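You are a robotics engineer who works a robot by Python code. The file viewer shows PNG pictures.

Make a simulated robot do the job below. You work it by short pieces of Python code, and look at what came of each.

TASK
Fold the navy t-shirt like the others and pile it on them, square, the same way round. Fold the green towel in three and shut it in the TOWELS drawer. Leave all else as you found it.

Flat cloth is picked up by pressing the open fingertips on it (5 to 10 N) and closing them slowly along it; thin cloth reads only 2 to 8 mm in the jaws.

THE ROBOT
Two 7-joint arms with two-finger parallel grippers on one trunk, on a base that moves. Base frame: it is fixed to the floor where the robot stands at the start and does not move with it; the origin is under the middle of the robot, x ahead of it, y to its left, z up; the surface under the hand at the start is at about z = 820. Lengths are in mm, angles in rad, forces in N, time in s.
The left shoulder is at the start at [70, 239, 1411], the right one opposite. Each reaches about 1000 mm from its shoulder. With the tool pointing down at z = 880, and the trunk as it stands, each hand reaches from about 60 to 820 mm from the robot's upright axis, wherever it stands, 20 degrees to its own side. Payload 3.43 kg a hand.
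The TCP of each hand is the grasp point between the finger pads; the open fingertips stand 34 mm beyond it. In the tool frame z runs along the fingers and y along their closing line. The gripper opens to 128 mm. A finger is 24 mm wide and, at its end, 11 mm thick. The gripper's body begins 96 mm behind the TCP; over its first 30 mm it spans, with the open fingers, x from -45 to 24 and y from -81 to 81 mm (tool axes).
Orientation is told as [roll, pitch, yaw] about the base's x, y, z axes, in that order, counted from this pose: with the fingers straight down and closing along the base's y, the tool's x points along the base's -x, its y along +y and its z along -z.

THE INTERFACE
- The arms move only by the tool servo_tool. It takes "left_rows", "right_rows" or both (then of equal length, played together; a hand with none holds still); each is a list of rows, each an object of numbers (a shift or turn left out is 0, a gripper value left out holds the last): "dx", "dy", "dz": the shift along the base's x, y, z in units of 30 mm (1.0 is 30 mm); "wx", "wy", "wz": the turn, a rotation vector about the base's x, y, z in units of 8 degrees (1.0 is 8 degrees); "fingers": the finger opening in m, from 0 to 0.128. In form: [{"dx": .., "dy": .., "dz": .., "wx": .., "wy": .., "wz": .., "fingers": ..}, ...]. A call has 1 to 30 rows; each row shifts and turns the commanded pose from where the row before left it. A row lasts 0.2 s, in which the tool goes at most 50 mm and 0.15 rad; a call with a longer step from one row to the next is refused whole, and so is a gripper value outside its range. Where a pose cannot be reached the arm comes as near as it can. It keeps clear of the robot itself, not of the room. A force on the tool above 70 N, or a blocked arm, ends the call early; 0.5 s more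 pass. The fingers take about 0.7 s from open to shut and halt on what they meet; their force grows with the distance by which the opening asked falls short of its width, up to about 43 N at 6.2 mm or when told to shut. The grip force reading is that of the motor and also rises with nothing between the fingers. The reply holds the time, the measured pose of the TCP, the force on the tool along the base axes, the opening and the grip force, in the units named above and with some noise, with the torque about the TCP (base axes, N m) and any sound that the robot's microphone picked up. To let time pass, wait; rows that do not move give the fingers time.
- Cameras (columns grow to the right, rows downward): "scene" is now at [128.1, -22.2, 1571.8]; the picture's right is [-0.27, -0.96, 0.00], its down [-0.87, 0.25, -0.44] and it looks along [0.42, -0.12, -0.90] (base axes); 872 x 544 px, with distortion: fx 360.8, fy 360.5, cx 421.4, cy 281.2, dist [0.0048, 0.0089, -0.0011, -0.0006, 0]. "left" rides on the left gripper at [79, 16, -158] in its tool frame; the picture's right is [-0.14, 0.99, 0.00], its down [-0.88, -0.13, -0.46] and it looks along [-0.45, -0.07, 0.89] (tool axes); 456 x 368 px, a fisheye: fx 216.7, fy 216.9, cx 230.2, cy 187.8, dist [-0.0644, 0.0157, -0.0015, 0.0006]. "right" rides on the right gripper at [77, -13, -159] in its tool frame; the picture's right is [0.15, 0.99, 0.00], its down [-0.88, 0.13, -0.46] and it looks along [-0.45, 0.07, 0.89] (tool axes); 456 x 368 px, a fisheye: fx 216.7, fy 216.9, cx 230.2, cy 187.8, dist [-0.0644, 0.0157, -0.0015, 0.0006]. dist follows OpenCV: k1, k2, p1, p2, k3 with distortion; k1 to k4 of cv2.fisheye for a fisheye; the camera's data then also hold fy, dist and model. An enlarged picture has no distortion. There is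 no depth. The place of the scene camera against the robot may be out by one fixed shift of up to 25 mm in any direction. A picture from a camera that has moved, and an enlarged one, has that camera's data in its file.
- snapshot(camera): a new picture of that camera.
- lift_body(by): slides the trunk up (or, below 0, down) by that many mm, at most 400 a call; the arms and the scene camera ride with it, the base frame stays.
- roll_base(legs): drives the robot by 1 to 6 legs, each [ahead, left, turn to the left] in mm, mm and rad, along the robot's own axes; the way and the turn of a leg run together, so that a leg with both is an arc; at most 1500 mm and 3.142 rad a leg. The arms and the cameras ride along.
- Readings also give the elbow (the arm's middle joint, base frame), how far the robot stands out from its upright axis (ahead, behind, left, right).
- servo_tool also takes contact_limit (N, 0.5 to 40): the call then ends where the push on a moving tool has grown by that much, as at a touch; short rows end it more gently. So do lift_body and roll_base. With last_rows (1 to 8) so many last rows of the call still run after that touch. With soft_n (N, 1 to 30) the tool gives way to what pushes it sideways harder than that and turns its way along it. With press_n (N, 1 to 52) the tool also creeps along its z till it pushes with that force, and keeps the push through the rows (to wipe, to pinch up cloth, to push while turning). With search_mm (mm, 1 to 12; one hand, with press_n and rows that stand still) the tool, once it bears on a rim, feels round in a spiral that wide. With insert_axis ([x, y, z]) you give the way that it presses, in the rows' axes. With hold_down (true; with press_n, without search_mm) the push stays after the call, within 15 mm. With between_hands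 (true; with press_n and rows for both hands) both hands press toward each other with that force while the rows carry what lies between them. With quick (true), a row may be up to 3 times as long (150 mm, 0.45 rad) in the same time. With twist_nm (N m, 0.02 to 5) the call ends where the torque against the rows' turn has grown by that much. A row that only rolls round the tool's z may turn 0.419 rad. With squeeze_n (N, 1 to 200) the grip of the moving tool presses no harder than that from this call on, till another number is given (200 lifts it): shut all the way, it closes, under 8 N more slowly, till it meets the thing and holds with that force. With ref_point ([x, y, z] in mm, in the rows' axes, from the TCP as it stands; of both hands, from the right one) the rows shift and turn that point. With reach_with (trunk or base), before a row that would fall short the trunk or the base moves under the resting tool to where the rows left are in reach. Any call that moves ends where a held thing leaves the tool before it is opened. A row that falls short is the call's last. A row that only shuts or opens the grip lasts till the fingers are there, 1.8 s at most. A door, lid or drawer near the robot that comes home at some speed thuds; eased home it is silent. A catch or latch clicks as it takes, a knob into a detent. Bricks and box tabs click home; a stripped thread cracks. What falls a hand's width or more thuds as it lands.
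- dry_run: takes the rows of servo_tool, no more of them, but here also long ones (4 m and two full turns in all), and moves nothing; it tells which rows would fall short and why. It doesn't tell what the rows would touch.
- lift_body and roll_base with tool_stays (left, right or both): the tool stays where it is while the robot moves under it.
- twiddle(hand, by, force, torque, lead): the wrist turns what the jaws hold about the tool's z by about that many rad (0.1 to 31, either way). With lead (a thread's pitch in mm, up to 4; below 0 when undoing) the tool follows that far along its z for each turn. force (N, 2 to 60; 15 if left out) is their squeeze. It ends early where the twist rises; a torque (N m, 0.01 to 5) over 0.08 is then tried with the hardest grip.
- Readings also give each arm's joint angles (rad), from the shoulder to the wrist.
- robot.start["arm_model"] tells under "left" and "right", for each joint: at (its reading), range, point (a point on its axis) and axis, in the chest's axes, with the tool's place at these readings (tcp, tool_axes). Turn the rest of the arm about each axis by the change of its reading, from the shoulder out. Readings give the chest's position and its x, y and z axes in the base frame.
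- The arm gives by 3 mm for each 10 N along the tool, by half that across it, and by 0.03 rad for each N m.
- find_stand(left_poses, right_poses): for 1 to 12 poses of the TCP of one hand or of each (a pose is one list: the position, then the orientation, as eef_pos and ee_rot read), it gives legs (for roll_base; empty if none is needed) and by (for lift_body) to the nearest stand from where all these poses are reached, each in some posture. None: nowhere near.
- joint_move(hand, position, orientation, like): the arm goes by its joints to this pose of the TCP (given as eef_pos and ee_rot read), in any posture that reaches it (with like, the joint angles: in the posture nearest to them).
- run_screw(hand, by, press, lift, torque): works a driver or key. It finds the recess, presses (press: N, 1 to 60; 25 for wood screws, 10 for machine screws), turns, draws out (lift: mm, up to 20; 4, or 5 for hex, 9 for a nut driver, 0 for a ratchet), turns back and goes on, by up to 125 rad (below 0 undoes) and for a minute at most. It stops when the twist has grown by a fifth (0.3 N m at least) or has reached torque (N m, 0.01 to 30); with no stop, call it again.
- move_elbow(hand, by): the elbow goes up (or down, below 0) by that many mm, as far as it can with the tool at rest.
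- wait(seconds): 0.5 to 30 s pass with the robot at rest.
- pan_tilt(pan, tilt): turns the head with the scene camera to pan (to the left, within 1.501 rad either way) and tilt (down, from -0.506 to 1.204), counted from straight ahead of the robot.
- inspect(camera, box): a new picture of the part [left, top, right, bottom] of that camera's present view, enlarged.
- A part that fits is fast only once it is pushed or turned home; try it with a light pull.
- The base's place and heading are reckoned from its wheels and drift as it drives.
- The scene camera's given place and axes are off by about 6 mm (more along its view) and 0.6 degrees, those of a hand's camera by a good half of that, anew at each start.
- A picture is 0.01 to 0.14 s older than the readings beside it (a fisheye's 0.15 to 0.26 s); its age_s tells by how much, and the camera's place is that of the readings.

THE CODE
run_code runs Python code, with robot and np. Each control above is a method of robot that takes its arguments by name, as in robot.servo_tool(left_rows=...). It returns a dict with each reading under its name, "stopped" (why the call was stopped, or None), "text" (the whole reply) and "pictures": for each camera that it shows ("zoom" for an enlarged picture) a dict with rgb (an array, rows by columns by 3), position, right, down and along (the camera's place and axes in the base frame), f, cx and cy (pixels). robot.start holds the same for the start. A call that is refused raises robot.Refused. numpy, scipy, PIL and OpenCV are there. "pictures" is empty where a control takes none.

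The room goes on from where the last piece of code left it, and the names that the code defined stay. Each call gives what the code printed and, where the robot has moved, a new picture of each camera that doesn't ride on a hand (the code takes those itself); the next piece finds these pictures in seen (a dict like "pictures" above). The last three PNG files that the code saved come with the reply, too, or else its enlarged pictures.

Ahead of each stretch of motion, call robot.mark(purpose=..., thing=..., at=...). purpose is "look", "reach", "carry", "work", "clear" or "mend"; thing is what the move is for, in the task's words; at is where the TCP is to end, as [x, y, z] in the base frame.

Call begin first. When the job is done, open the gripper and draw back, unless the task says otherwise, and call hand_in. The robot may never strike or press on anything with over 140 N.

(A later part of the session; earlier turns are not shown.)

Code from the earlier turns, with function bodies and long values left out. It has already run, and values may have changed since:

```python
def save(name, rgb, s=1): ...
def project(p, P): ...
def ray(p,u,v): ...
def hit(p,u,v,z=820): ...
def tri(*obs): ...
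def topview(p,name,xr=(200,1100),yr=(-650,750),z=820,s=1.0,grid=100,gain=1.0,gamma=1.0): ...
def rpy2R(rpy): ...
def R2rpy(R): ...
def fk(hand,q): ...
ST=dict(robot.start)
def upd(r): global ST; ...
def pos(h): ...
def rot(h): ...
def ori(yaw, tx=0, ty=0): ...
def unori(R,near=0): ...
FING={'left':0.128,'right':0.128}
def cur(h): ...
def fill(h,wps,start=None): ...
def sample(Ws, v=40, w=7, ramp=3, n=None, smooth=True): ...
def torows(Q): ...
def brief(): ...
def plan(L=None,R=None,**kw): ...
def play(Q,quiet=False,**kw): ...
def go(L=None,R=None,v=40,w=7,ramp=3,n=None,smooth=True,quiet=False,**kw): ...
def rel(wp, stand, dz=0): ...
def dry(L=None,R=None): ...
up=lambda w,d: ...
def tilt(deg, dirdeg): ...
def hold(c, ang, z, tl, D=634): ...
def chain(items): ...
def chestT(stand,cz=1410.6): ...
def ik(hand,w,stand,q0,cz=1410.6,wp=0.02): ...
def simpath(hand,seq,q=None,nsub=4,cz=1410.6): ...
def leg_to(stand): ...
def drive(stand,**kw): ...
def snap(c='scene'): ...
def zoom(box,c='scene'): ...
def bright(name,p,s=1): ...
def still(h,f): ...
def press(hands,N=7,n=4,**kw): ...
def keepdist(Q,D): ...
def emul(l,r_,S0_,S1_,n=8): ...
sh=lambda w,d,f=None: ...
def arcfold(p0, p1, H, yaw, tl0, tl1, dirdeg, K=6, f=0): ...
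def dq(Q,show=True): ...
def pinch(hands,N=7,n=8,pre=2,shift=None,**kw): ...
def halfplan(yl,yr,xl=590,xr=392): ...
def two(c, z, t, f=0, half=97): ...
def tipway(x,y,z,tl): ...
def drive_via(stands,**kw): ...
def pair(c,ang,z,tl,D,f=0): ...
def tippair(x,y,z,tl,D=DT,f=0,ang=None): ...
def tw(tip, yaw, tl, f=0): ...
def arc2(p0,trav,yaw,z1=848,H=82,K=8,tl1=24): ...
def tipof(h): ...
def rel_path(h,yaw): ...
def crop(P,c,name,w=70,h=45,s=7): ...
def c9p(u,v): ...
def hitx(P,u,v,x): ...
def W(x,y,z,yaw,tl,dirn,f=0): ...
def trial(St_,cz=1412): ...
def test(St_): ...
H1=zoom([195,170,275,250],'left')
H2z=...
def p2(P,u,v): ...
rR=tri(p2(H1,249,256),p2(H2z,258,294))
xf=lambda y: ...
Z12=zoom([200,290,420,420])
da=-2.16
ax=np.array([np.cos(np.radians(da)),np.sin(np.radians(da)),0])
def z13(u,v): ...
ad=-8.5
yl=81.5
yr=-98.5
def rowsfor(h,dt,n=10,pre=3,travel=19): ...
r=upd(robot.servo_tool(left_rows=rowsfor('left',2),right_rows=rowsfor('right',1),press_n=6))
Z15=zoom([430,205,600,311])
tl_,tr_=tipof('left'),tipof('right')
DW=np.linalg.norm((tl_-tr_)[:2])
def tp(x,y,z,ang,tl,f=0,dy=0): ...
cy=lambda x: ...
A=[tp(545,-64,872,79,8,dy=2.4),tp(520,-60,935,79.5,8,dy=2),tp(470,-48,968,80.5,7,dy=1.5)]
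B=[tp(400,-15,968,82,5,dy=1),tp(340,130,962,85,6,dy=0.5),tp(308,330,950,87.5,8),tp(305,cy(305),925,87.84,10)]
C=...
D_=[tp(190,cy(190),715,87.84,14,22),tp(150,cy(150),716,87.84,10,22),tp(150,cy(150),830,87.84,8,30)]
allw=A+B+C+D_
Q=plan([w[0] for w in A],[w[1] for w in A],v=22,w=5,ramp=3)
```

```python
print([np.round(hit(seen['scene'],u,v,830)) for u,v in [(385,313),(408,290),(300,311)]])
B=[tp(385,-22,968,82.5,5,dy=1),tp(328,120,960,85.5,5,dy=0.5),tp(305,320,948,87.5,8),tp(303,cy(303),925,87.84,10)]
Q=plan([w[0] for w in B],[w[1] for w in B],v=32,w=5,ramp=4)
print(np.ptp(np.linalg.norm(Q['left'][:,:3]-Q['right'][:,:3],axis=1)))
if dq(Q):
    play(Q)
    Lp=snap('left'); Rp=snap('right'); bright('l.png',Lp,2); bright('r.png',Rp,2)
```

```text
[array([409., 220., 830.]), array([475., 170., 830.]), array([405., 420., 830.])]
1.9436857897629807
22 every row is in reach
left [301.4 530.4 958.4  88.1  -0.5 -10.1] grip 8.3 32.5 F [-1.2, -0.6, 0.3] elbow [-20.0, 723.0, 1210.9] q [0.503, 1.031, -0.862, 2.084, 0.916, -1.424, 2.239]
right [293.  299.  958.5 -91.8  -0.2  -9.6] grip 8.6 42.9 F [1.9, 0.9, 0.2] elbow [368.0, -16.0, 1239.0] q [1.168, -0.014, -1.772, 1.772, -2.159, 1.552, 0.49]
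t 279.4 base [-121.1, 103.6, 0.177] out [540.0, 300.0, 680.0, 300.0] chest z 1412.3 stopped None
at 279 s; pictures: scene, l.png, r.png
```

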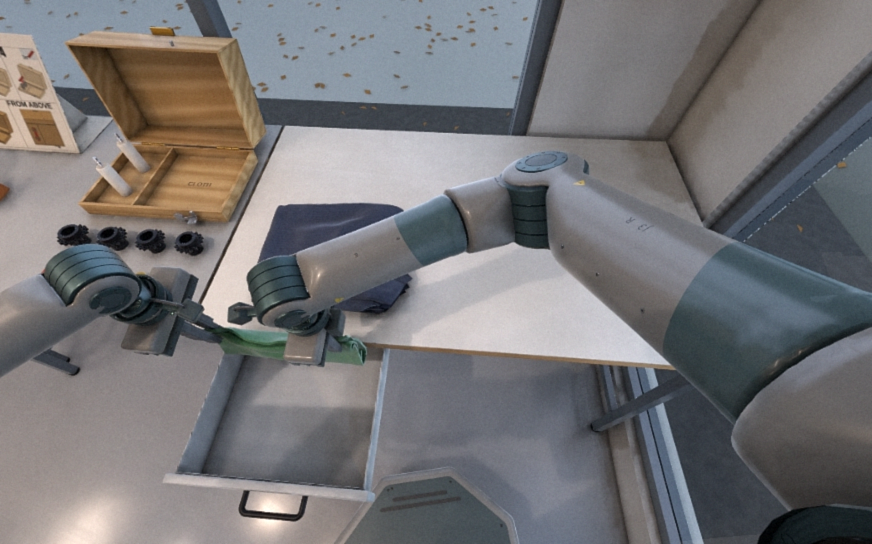

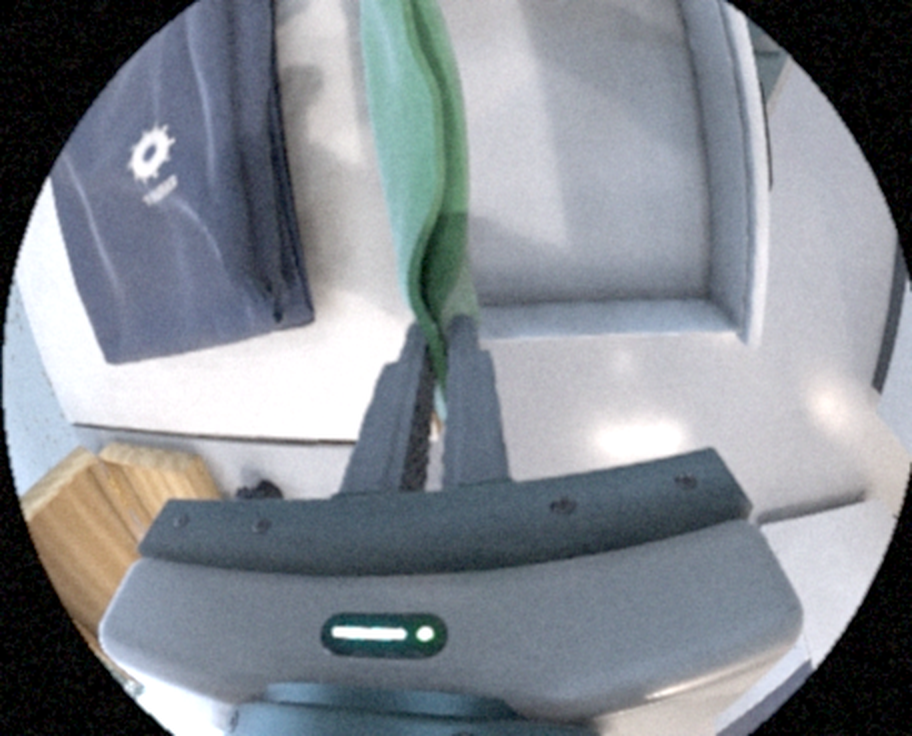

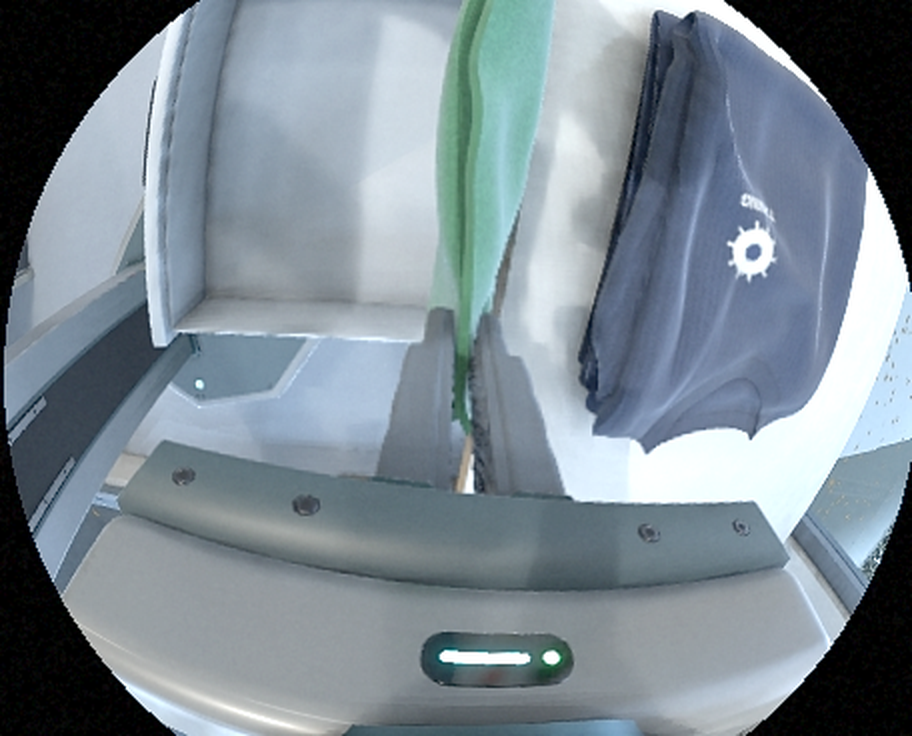

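```python
for P,rim,fl,top in ((Lp,(737,331),(712,297),(752,343)),(Rp,(176,331),(204,298),(158,345))):
    print('front top corner',hit(*p2(P,*top),791))
    for zr in (778,784):
        a=hit(*p2(P,*rim),zr); b=hitx(*p2(P,*fl),a[0]); print(zr,a,b)
print(hit(*p2(Lp,480,338),782),hit(*p2(Rp,420,341),782))
print('table edge',hit(*p2(Rp,519,215),820),hit(*p2(Rp,470,440),820))
Z16=zoom([170,290,410,440]); bright('z16.png',Z16,1.3)
```

```text
front top corner [ 81.  608.3 791. ]
778 [ 92.  601.8 778. ] [ 92.  592.5 709.7]
784 [ 95.  599.2 784. ] [ 95.  590.1 716.9]
front top corner [ 53.3 229.3 791. ]
778 [ 68.9 237.3 778. ] [ 68.9 243.5 703.4]
784 [ 72.3 239.7 784. ] [ 72.3 245.8 710.7]
[323.6 588.7 782. ] [293.9 233.4 782. ]
table edge [350.1 350.  820. ] [339.1 159.5 820. ]
at 279 s; pictures: z16.png
```

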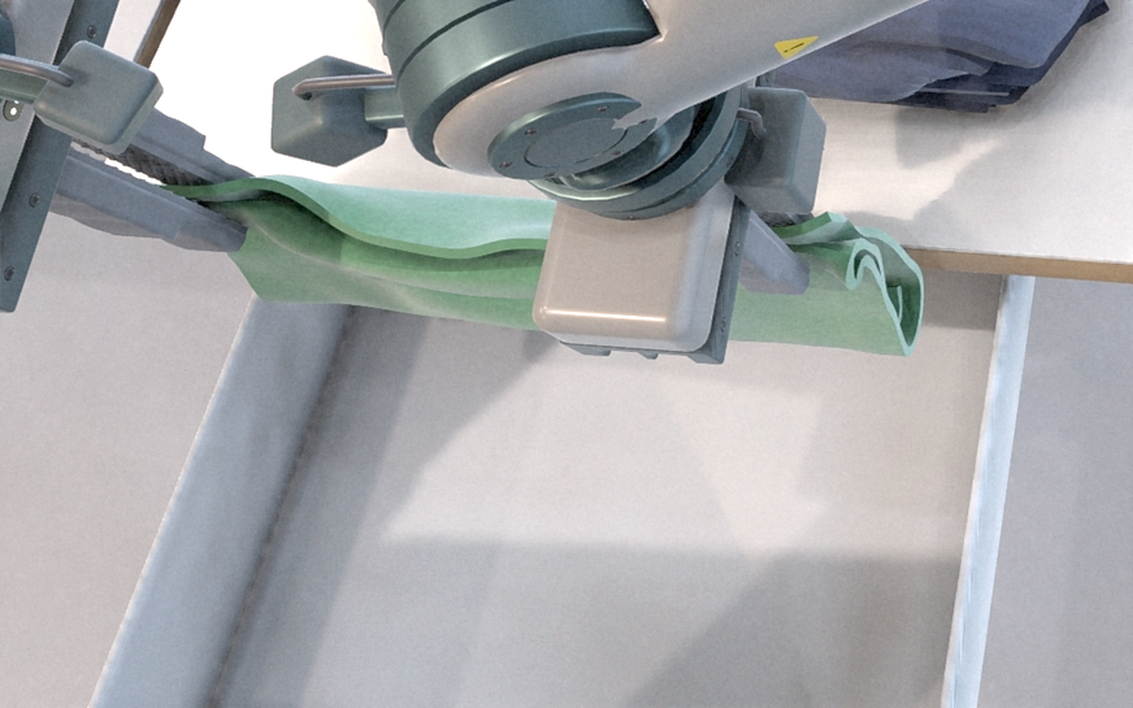

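```python
C=[tp(306,cy(306),875,87.84,12),tp(302,cy(302),828,87.84,16),tp(272,cy(272),795,87.84,18),tp(232,cy(232),758,87.84,17),tp(200,cy(200),723,87.84,15)]
Q=plan([w[0] for w in C],[w[1] for w in C],v=18,w=4,ramp=3)
if dq(Q):
    play(Q)
    Lq=snap('left'); Rq=snap('right'); bright('l.png',Lq,2); bright('r.png',Rq,2)
    Z17=zoom([170,320,410,470]); bright('z17.png',Z17,1.3)
```

```text
17 every row is in reach
left [195.9 534.1 755.7  87.6  -0.7 -15.1] grip 8.3 31.6 F [-0.8, -0.5, 0.3] elbow [-111.0, 695.0, 1157.0] q [0.082, 0.984, -0.934, 1.854, 0.48, -0.906, 2.283]
right [187.  301.4 756.2 -92.3  -1.  -15.2] grip 8.5 43.3 F [1.9, 0.9, 0.4] elbow [262.0, 23.0, 1114.0] q [0.813, -0.157, -2.058, 1.459, -2.548, 1.401, 0.632]
t 283.3 base [-121.1, 103.6, 0.177] out [450.0, 300.0, 670.0, 300.0] chest z 1412.8 stopped None
at 284 s; pictures: scene, l.png, r.png, z17.png
```

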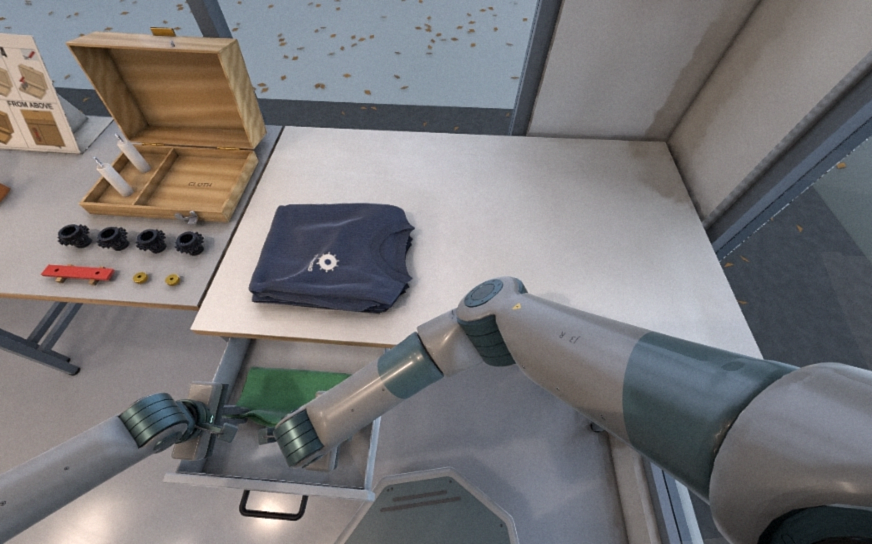

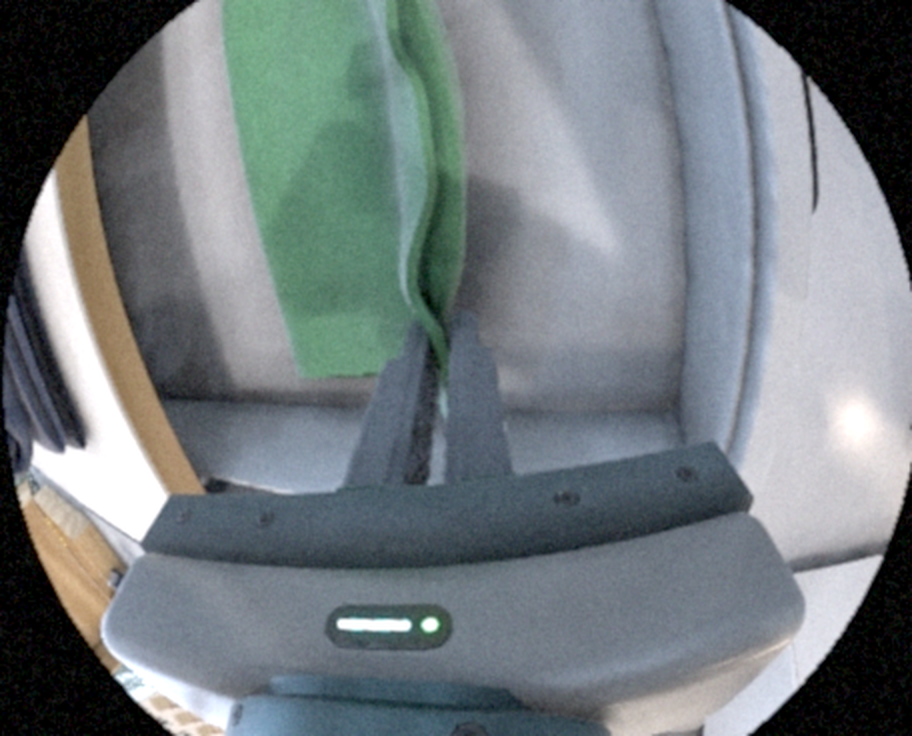

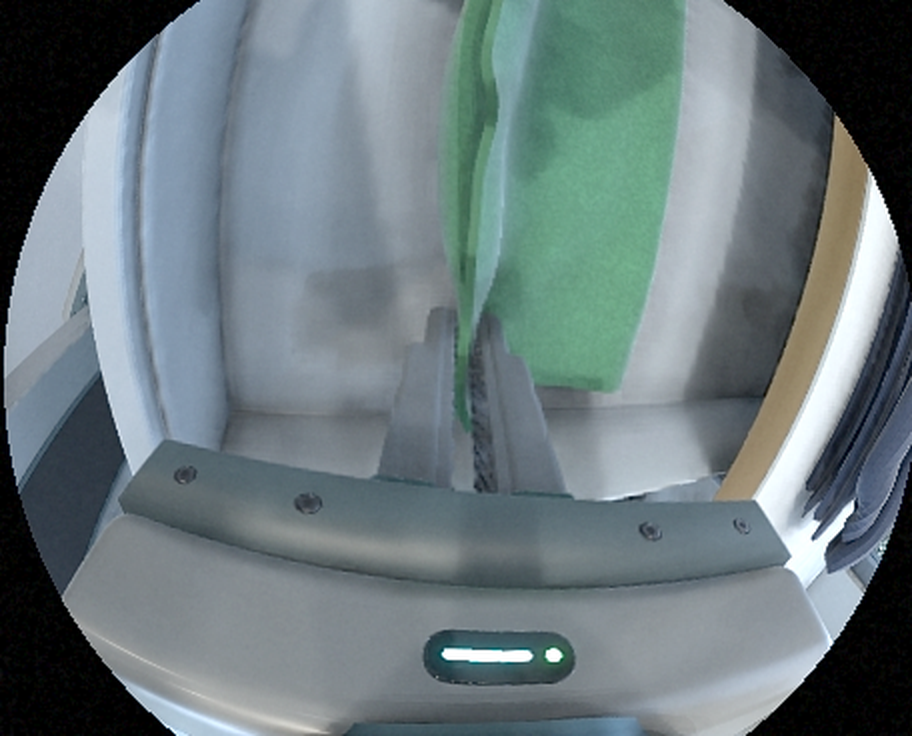

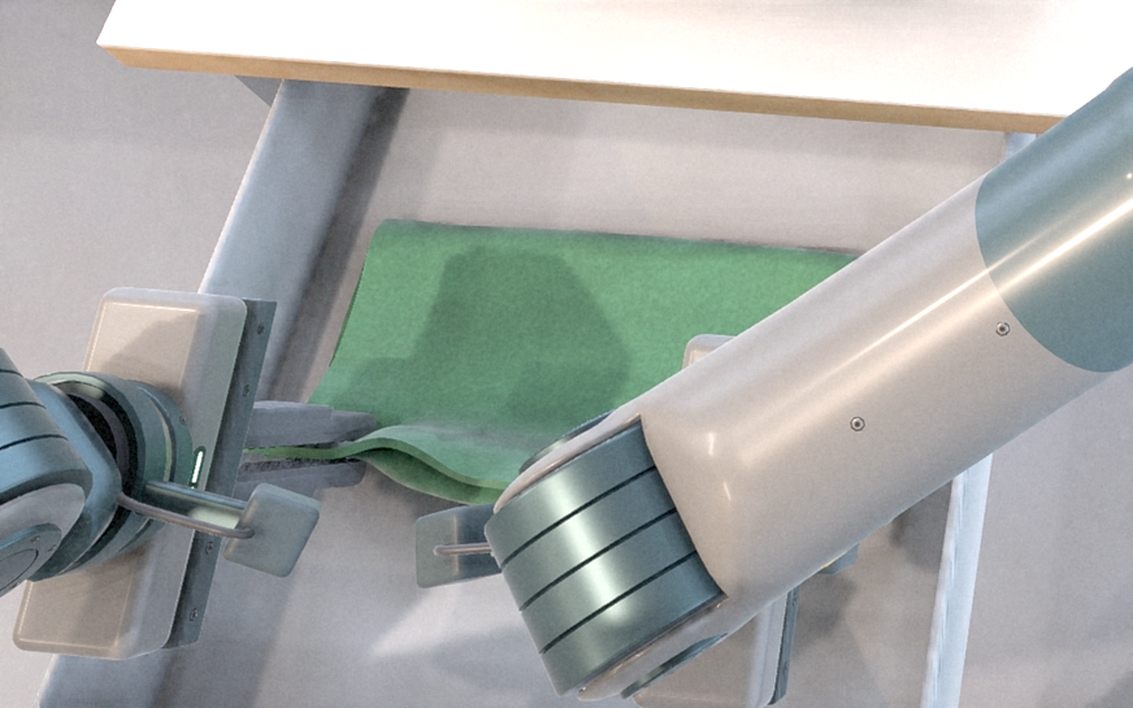

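```python
print(tri(p2(Lp,712,297),p2(Lq,677,412)),tri(p2(Rp,204,298),p2(Rq,230,410)))
D_=[tp(197,cy(197),722,87.84,15,22),tp(172,cy(172),720,87.84,12,22),tp(148,cy(148),720,87.84,9,22),tp(142,cy(142),750,87.84,8,24),tp(150,cy(150),835,87.84,8,30)]
Q=plan([w[0] for w in D_],[w[1] for w in D_],v=16,w=4,ramp=3)
for h in Q:
    q=Q[h].copy(); q[1,6]=20; q[2,6]=21
    Q[h]=np.vstack([q[:2],(q[1]+q[2])/2,q[2:]])
print(np.round(Q['left'])); dq(Q)
```

```text
(array([ 91.3, 593.4, 705.7]), [0.9, 0.9]) (array([ 65.1, 240.3, 690.8]), [1.9, 1.9])
[[196. 534. 756.  88.  -1. -15.   0.]
 [192. 535. 755.  88.  -1. -15.  20.]
 [189. 535. 754.  88.  -1. -15.  20.]
 [185. 535. 754.  88.  -1. -14.  21.]
 [174. 536. 753.  88.  -0. -13.  22.]
 [159. 536. 753.  88.  -0. -11.  22.]
 [145. 537. 756.  88.  -0.  -9.  22.]
 [142. 537. 771.  88.  -0.  -8.  23.]
 [142. 537. 786.  88.  -0.  -8.  24.]
 [142. 537. 801.  88.  -0.  -8.  25.]
 [142. 537. 816.  88.  -0.  -8.  26.]
 [143. 537. 832.  88.  -0.  -8.  27.]
 [145. 537. 847.  88.  -0.  -8.  28.]
 [147. 537. 858.  88.  -0.  -8.  29.]
 [149. 536. 865.  88.  -0.  -8.  30.]
 [150. 536. 869.  88.  -0.  -8.  30.]]
15 every row is in reach
at 284 s; pictures: scene
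```

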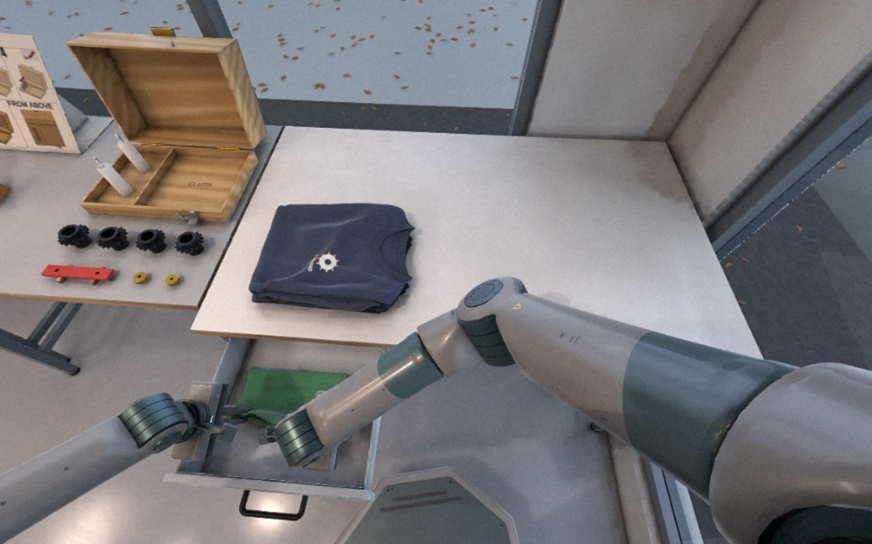

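```python
D_=[tp(188,cy(188),723,87.84,14,34),tp(172,cy(172),722,87.84,11,38),tp(157,cy(157),723,87.84,9,38),tp(153,cy(153),755,87.84,8,38),tp(158,cy(158),830,87.84,8,38)]
Q=plan([w[0] for w in D_],[w[1] for w in D_],v=16,w=4,ramp=3)
for h in Q:
    q=Q[h].copy(); q0=q[0].copy(); q0[6]=16; q[1,6]=24; q[2,6]=max(q[2,6],32)
    Q[h]=np.vstack([q[:1],q0,q[1:]])
print(np.round(Q['left'])[:8])
if dq(Q):
    robot.mark(purpose="clear",thing="green towel",at=[157,536,864])
    play(Q)
    Lq=snap('left'); Rq=snap('right'); bright('l.png',Lq,2); bright('r.png',Rq,2)
    Z17=zoom([170,320,410,470]); bright('z17.png',Z17,1.3)
```

```text
[[196. 534. 756.  88.  -1. -15.   0.]
 [196. 534. 756.  88.  -1. -15.  16.]
 [192. 534. 756.  88.  -1. -15.  24.]
 [185. 535. 756.  88.  -1. -14.  33.]
 [174. 536. 755.  88.  -0. -12.  38.]
 [159. 536. 756.  88.  -0.  -9.  38.]
 [154. 536. 768.  88.  -0.  -8.  38.]
 [153. 536. 783.  88.  -0.  -8.  38.]]
14 every row is in reach
left [157.7 536.5 863.4  87.6  -0.4  -8. ] grip 38.1 0.2 F [-1.1, 0.0, 0.7] elbow [-114.0, 739.0, 1229.0] q [0.14, 1.18, -0.925, 2.171, 0.67, -1.143, 2.351]
right [148.4 304.2 863.8 -92.3  -0.3  -8.2] grip 37.8 0.0 F [1.6, 1.0, -0.1] elbow [296.0, 23.0, 1148.0] q [0.92, -0.14, -1.936, 1.765, -2.365, 1.576, 0.703]
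t 291.9 base [-121.1, 103.6, 0.177] out [490.0, 300.0, 710.0, 300.0] chest z 1411.7 stopped None
at 292 s; pictures: scene, l.png, r.png, z17.png
```

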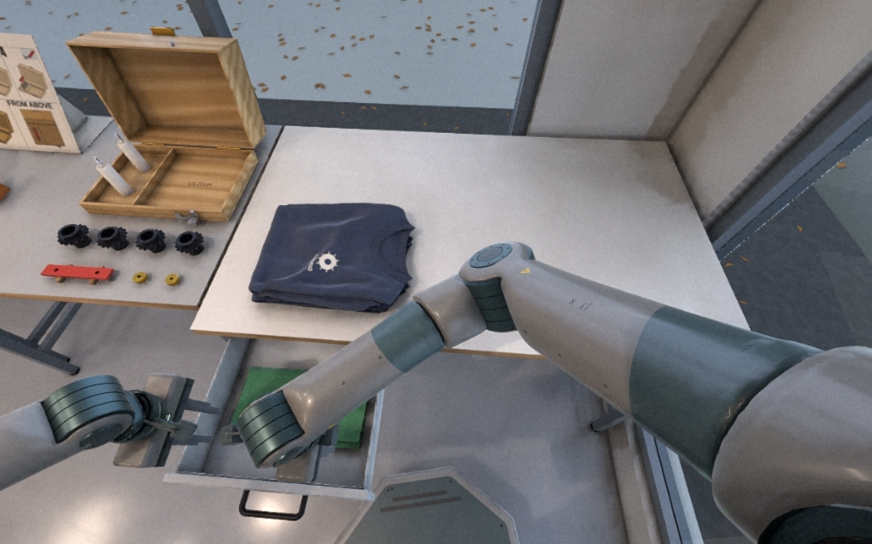

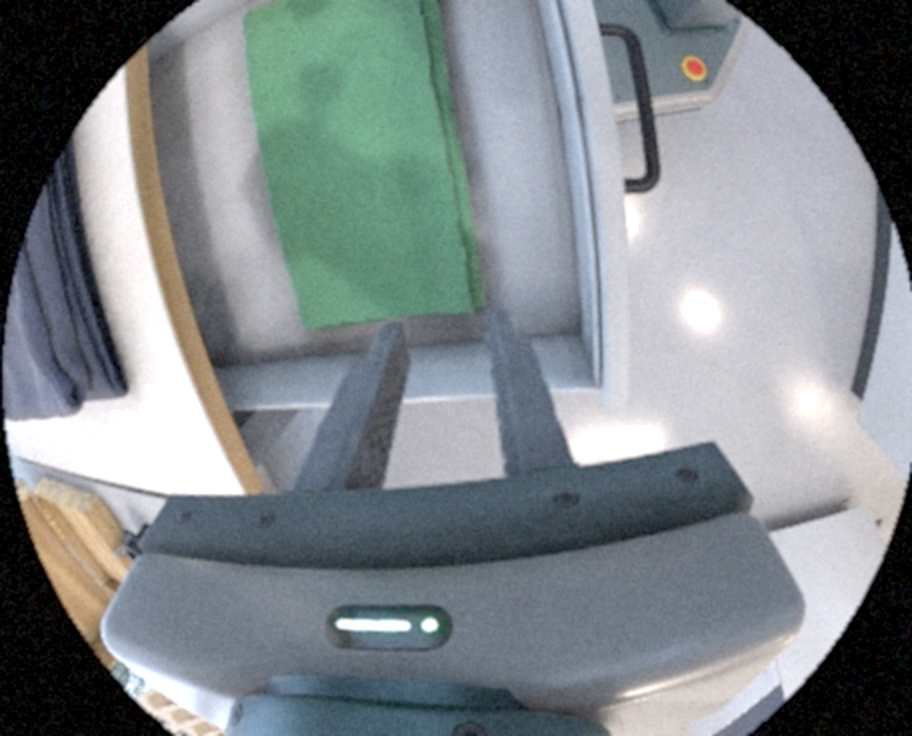

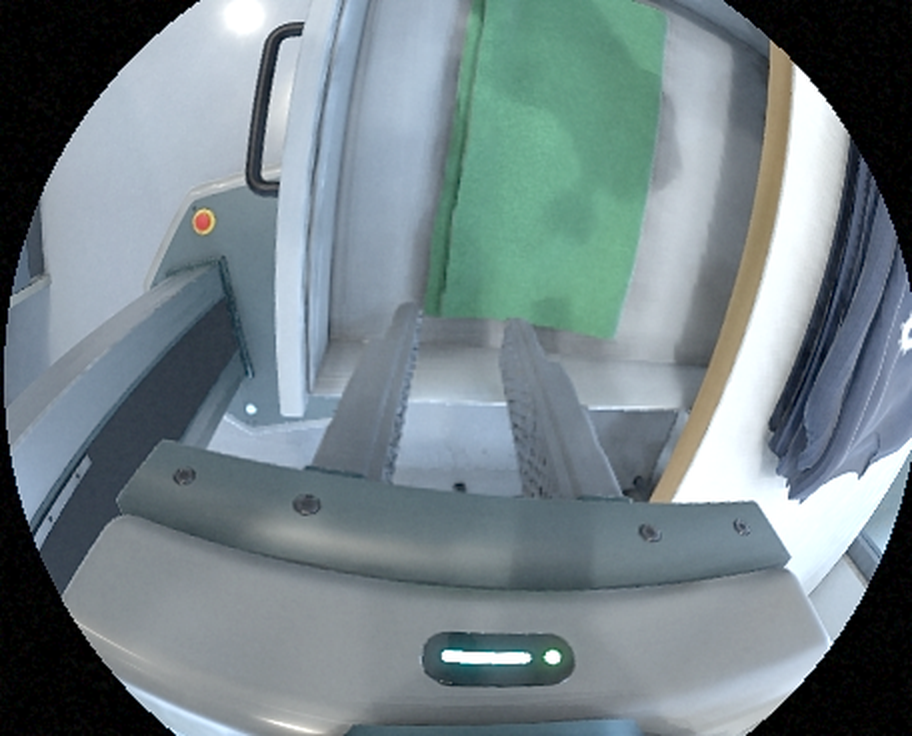

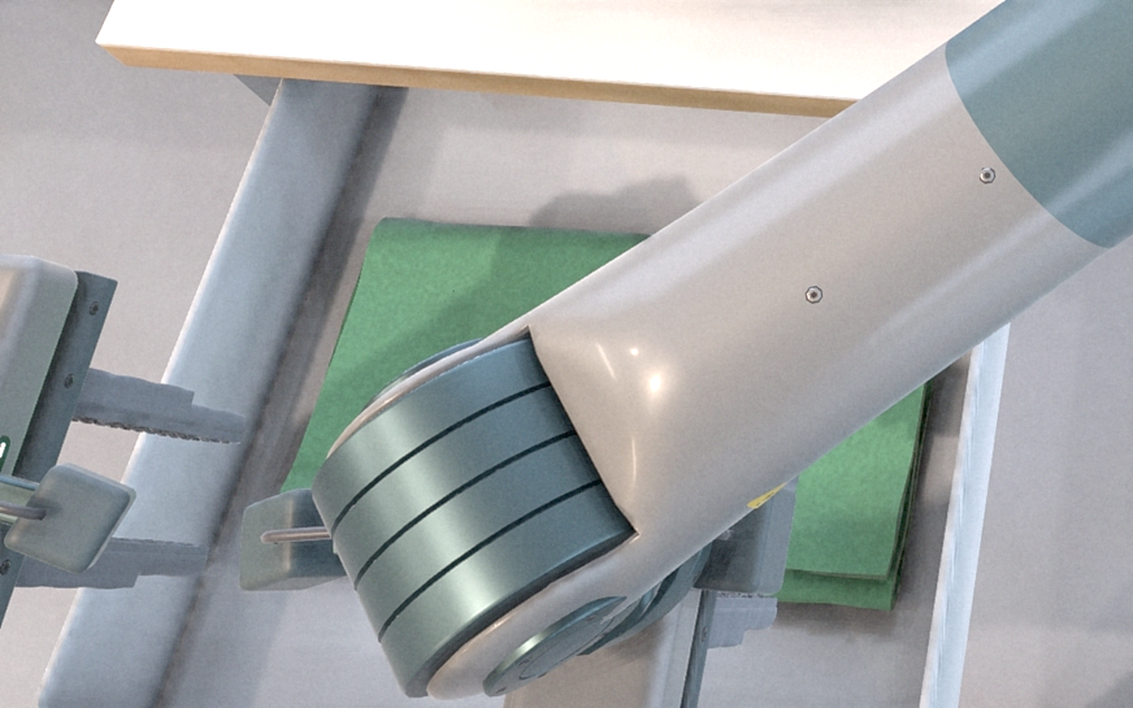

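```python
print(hit(*p2(Lq,637,32),722),hit(*p2(Lq,654,186),722),hit(*p2(Rq,272,30),722),hit(*p2(Rq,254,190),722))
Gh=np.array([13.5,422.3,733.0]); tz=ori(90+da,*tilt(35,da))[:,2]
L=[W(75,485,858,87.5,20,da,34),W(5,438,822,87.5,31,da,30),W(*(Gh-40*tz),87.5,35,da,30),W(*Gh,87.5,35,da,30)]
R=[W(200,190,885,-92,8,da,45),W(245,70,905,-92,7,da,55),W(265,-20,918,-92,6,da,62),W(270,-60,922,-92,6,da,66)]
Q=plan(L,R,v=34,w=5,ramp=4)
print(np.round(Q['left']))
if dq(Q):
    robot.mark(purpose="reach",thing="TOWELS drawer",at=[14,422,733])
    play(Q)
    Lp=snap('left'); bright('l.png',Lp,2)
    Z18=zoom([160,330,410,530]); bright('z18.png',Z18,1.3)
```

```text
[ 17.4 363.4 722. ] [ 27.4 481.9 722. ] [ 14.7 488.8 722. ] [ 14.5 365.3 722. ]
[[158. 536. 863.  88.  -0.  -8.  38.]
 [153. 534. 863.  88.  -0.  -9.  38.]
 [144. 528. 863.  88.  -0. -10.  37.]
 [131. 520. 863.  88.  -1. -12.  37.]
 [113. 509. 862.  88.  -1. -14.  36.]
 [ 92. 496. 860.  88.  -1. -17.  35.]
 [ 73. 483. 858.  88.  -1. -20.  34.]
 [ 52. 470. 852.  88.  -1. -23.  33.]
 [ 31. 457. 844.  88.  -1. -26.  31.]
 [ 14. 445. 832.  88.  -1. -29.  30.]
 [  4. 437. 820.  88.  -1. -31.  30.]
 [ -3. 430. 803.  88.  -1. -33.  30.]
 [ -8. 425. 781.  88.  -1. -35.  30.]
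 [ -9. 423. 763.  88.  -1. -35.  30.]
 [  0. 422. 748.  88.  -1. -35.  30.]
 [  9. 422. 738.  88.  -1. -35.  30.]
 [ 13. 422. 733.  88.  -1. -35.  30.]]
16 every row is in reach
left [ 13.5 422.3 733.5  87.5  -1.2 -34.7] grip 30.7 0.3 F [-0.4, -0.1, 0.0] elbow [-341.0, 572.0, 1141.0] q [-0.735, 0.691, -0.51, 1.944, -0.524, -0.548, 2.597]
right [270.4 -59.8 922.1 -92.1   0.1  -5.6] grip 66.1 0.0 F [1.8, 1.0, 0.2] elbow [320.0, -365.0, 1286.0] q [1.201, 0.829, -2.073, 2.346, -2.428, 1.279, 0.38]
t 297.1 base [-121.1, 103.6, 0.177] out [440.0, 300.0, 590.0, 620.0] chest z 1411.9 stopped None
at 297 s; pictures: scene, l.png, z18.png
```

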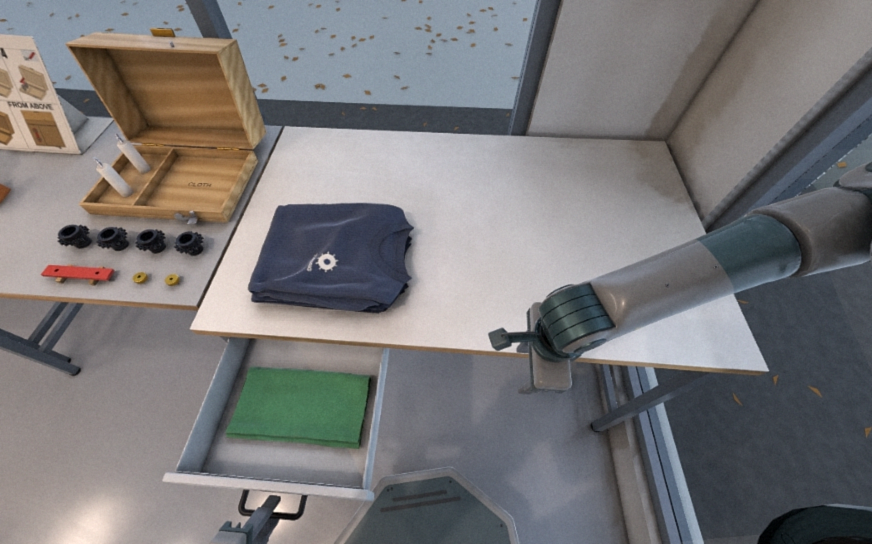

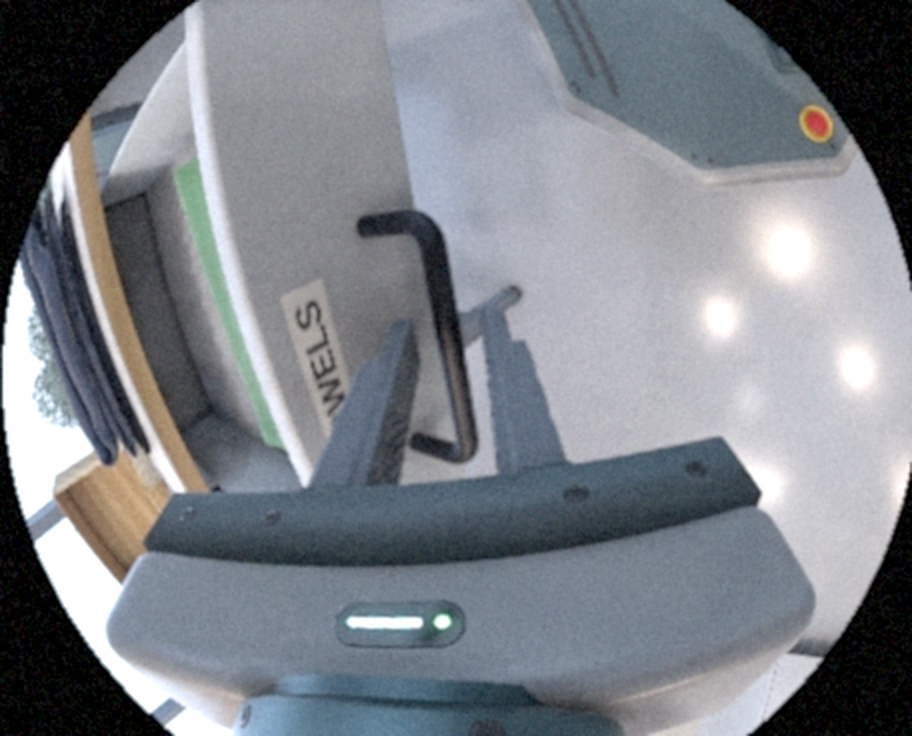

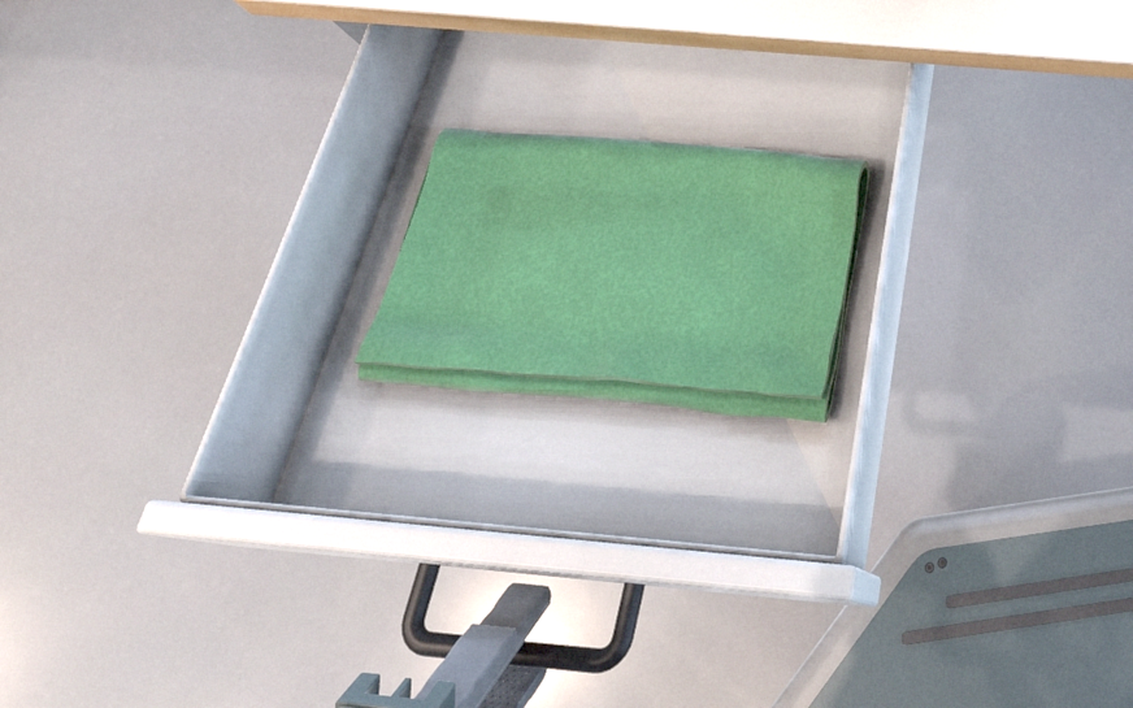

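```python
robot.mark(purpose="work",thing="TOWELS drawer",at=[312,411,733])
r=upd(robot.servo_tool(left_rows=[dict(dx=0,dz=0,fingers=0.0)],soft_n=6)); FING['left']=0.; brief()
if 6<ST['left_grip_width']<16 and not r['stopped']:
    c=cur('left'); w=c.copy(); w[:3]=np.array([311.1,411.3,732.6])-20*ax
    Q=plan([list(w)],None,v=20,ramp=4)
    if dq(Q):
        r=play(Q,soft_n=8)
        if not r['stopped']:
            c=cur('left'); w=c.copy(); dist=(np.array([311.1,411.3,732.6])-c[:3])@ax; w[:3]+=ax*(dist+4); print(dist)
            Q=plan([list(w)],None,v=3,ramp=1)
            r=play(Q,soft_n=8,contact_limit=10)
            print(r['text'][:900])
Lp=snap('left'); bright('l.png',Lp,2)
```

```text
left [ 13.5 422.5 733.   88.2  -1.1 -35. ] grip 11.7 43.0 F [0.6, 0.5, 2.0] elbow [-343.0, 569.0, 1140.0] q [-0.74, 0.682, -0.497, 1.939, -0.532, -0.536, 2.608]
right [270.4 -59.7 922.  -92.1   0.1  -5.6] grip 66.1 0.0 F [2.0, 0.8, -0.2] elbow [320.0, -365.0, 1285.0] q [1.201, 0.829, -2.072, 2.346, -2.428, 1.279, 0.382]
t 297.8 base [-121.1, 103.6, 0.177] out [440.0, 300.0, 580.0, 620.0] chest z 1411.9 stopped None
18 every row is in reach
left [288.6 412.3 733.1  88.3  -1.1 -34.7] grip 11.7 43.1 F [-2.4, -1.3, 3.2] elbow [-132.0, 561.0, 1039.9] q [-0.077, 0.571, -0.674, 1.744, 0.024, -0.805, 2.238]
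right [270.3 -60.1 922.  -92.1   0.1  -5.6] grip 66.1 0.0 F [1.8, 0.6, 0.5] elbow [320.0, -365.0, 1285.0] q [1.201, 0.829, -2.073, 2.349, -2.429, 1.281, 0.384]
t 301.9 base [-121.1, 103.6, 0.177] out [490.0, 300.0, 540.0, 620.0] chest z 1411.9 stopped None
22.52170331708319
STOPPED stopped in row 10 (left hand): the force on the tool changed by as much as was asked; the commanded pose now lies on the row's line, as far along as the tool got
left [310.9 411.5 733.1  88.4  -1.2 -34.7] grip 11.7 42.7 F [-5.3, 0.7, 4.5] elbow [-114.0, 556.0, 1035.0] q [-0.031, 0.548, -0.675, 1.705, 0.054, -0.812, 2.21]
right [270.8 -59.9 921.9 -92.1   0.1  -5.6] grip 66.1 0.0 F [2.0, 0.3, 0.4] elbow [320.0, -365.0, 1285.0] q [1.201, 0.829, -2.073, 2.347, -2.428, 1.279, 0.382]
t 304.5 base [-121.1, 103.6, 0.175] out [510.0, 300.0, 530.0, 620.0] chest z 1411.9 stopped stopped in row 10 (left hand): the force on the tool changed by as much as was asked; the commanded pose now lies on the row's line, as far along as the tool got
clock: 304.5
left_eef_pos: [310.9, 411.5, 733.1]
left_ee_rot: [-0.606, 0.004, 1.541]
left_ft_force: [-5.3, 0.7, 4.5]
left_torque: [0.07, -0.26, 0.07]
left_grip_width: 11.7
left_grasp_force: 42.7
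left_joint angles: [-0.031, 0.548, -0.675, 1.705, 0.054, -0.812, 2.21]
left_elbow: [-114.0, 556.0, 1035.0]
right_eef_pos: [270.8, -59.9, 921.9]
right_ee_rot: [0.098, 0.005, -1.607]
right_ft_force: [2.0, 0.3, 0.4]
right_torque: [-0.09, 0.47, -0.1]
right_grip_width: 66.1
right_grasp_force: 0.0
right_joint angles: [1.201, 0.829, -2.073, 2.347, -2.428, 1.279, 0.382]
right_elbow: [320.0, -365.0, 1285.0]
left joints allow a turn about the tool's z of: [6.283, -1.92]
trunk travel left (down, up): [-892.0, 48.0]
robot x, y, heading: [-121.1, 103.6, 0.175]
stands out: [510.0, 300.0, 530.0, 620.0]
chest position: [-117.4, 103.1, 1411.9]
chest axes: [[0.9853, 0.1711, -0.0021], [-0.1711, 0.9853, 0.0002], [0.
at 305 s; pictures: scene, l.png
```

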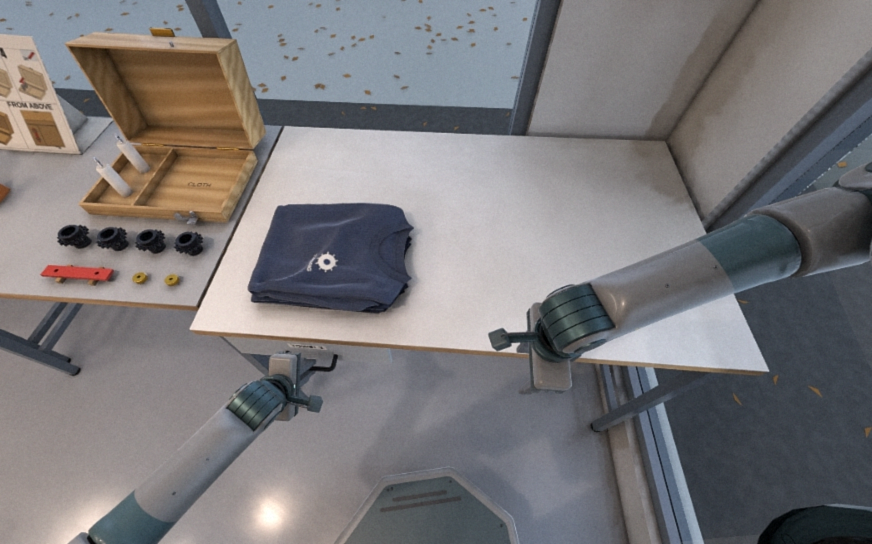

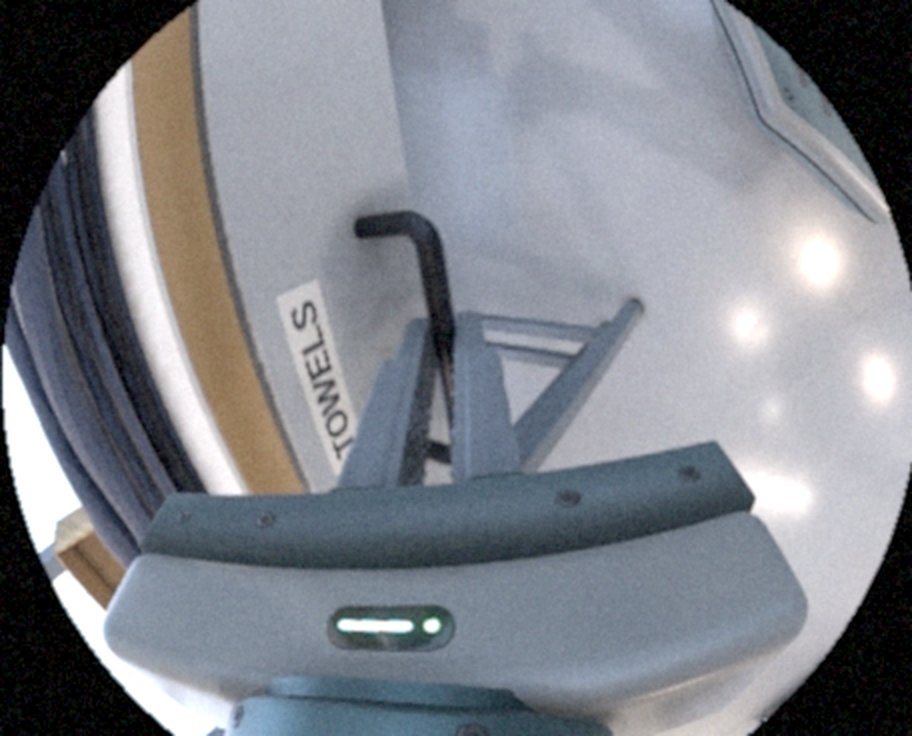

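```python
robot.mark(purpose="clear",thing="TOWELS drawer",at=[200,405,880])
r=upd(robot.servo_tool(left_rows=[still('left',0.030)])); FING['left']=0.030
c=cur('left'); tz=rot('left')[:,2]
L=[[*(c[:3]-45*tz),*c[3:6],31],W(240,408,830,88,30,da,50),W(205,405,875,88,24,da,66)]
Q=plan(L,None,v=30,w=5,ramp=3)
if dq(Q): play(Q)
Lp=snap('left'); bright('l.png',Lp,2)
Z19=zoom([200,290,420,420]); bright('z19.png',Z19,1.3)
Z20=zoom([225,185,440,320]); bright('z20.png',Z20,1.3)
print(tri(p2(H2z,258,294),p2(H1,249,256))[0], project(Z12,rR[0]),project(Z19,rR[0]))
```

```text
9 every row is in reach
left [206.  405.3 875.2  88.   -0.8 -24.1] grip 65.8 0.0 F [0.0, 0.1, -1.1] elbow [-158.0, 618.0, 1082.0] q [-0.136, 0.74, -0.623, 2.297, 0.218, -1.354, 2.264]
right [270.4 -59.7 922.  -92.1   0.1  -5.6] grip 66.1 0.0 F [1.7, 0.8, 0.6] elbow [320.0, -365.0, 1285.0] q [1.201, 0.829, -2.073, 2.349, -2.429, 1.281, 0.384]
t 308.2 base [-121.1, 103.6, 0.177] out [440.0, 300.0, 600.0, 620.0] chest z 1411.9 stopped None
[357.9 348.8 724.3] [538.4 243. ] [538.1 242.8]
at 308 s; pictures: scene, l.png, z19.png, z20.png
```

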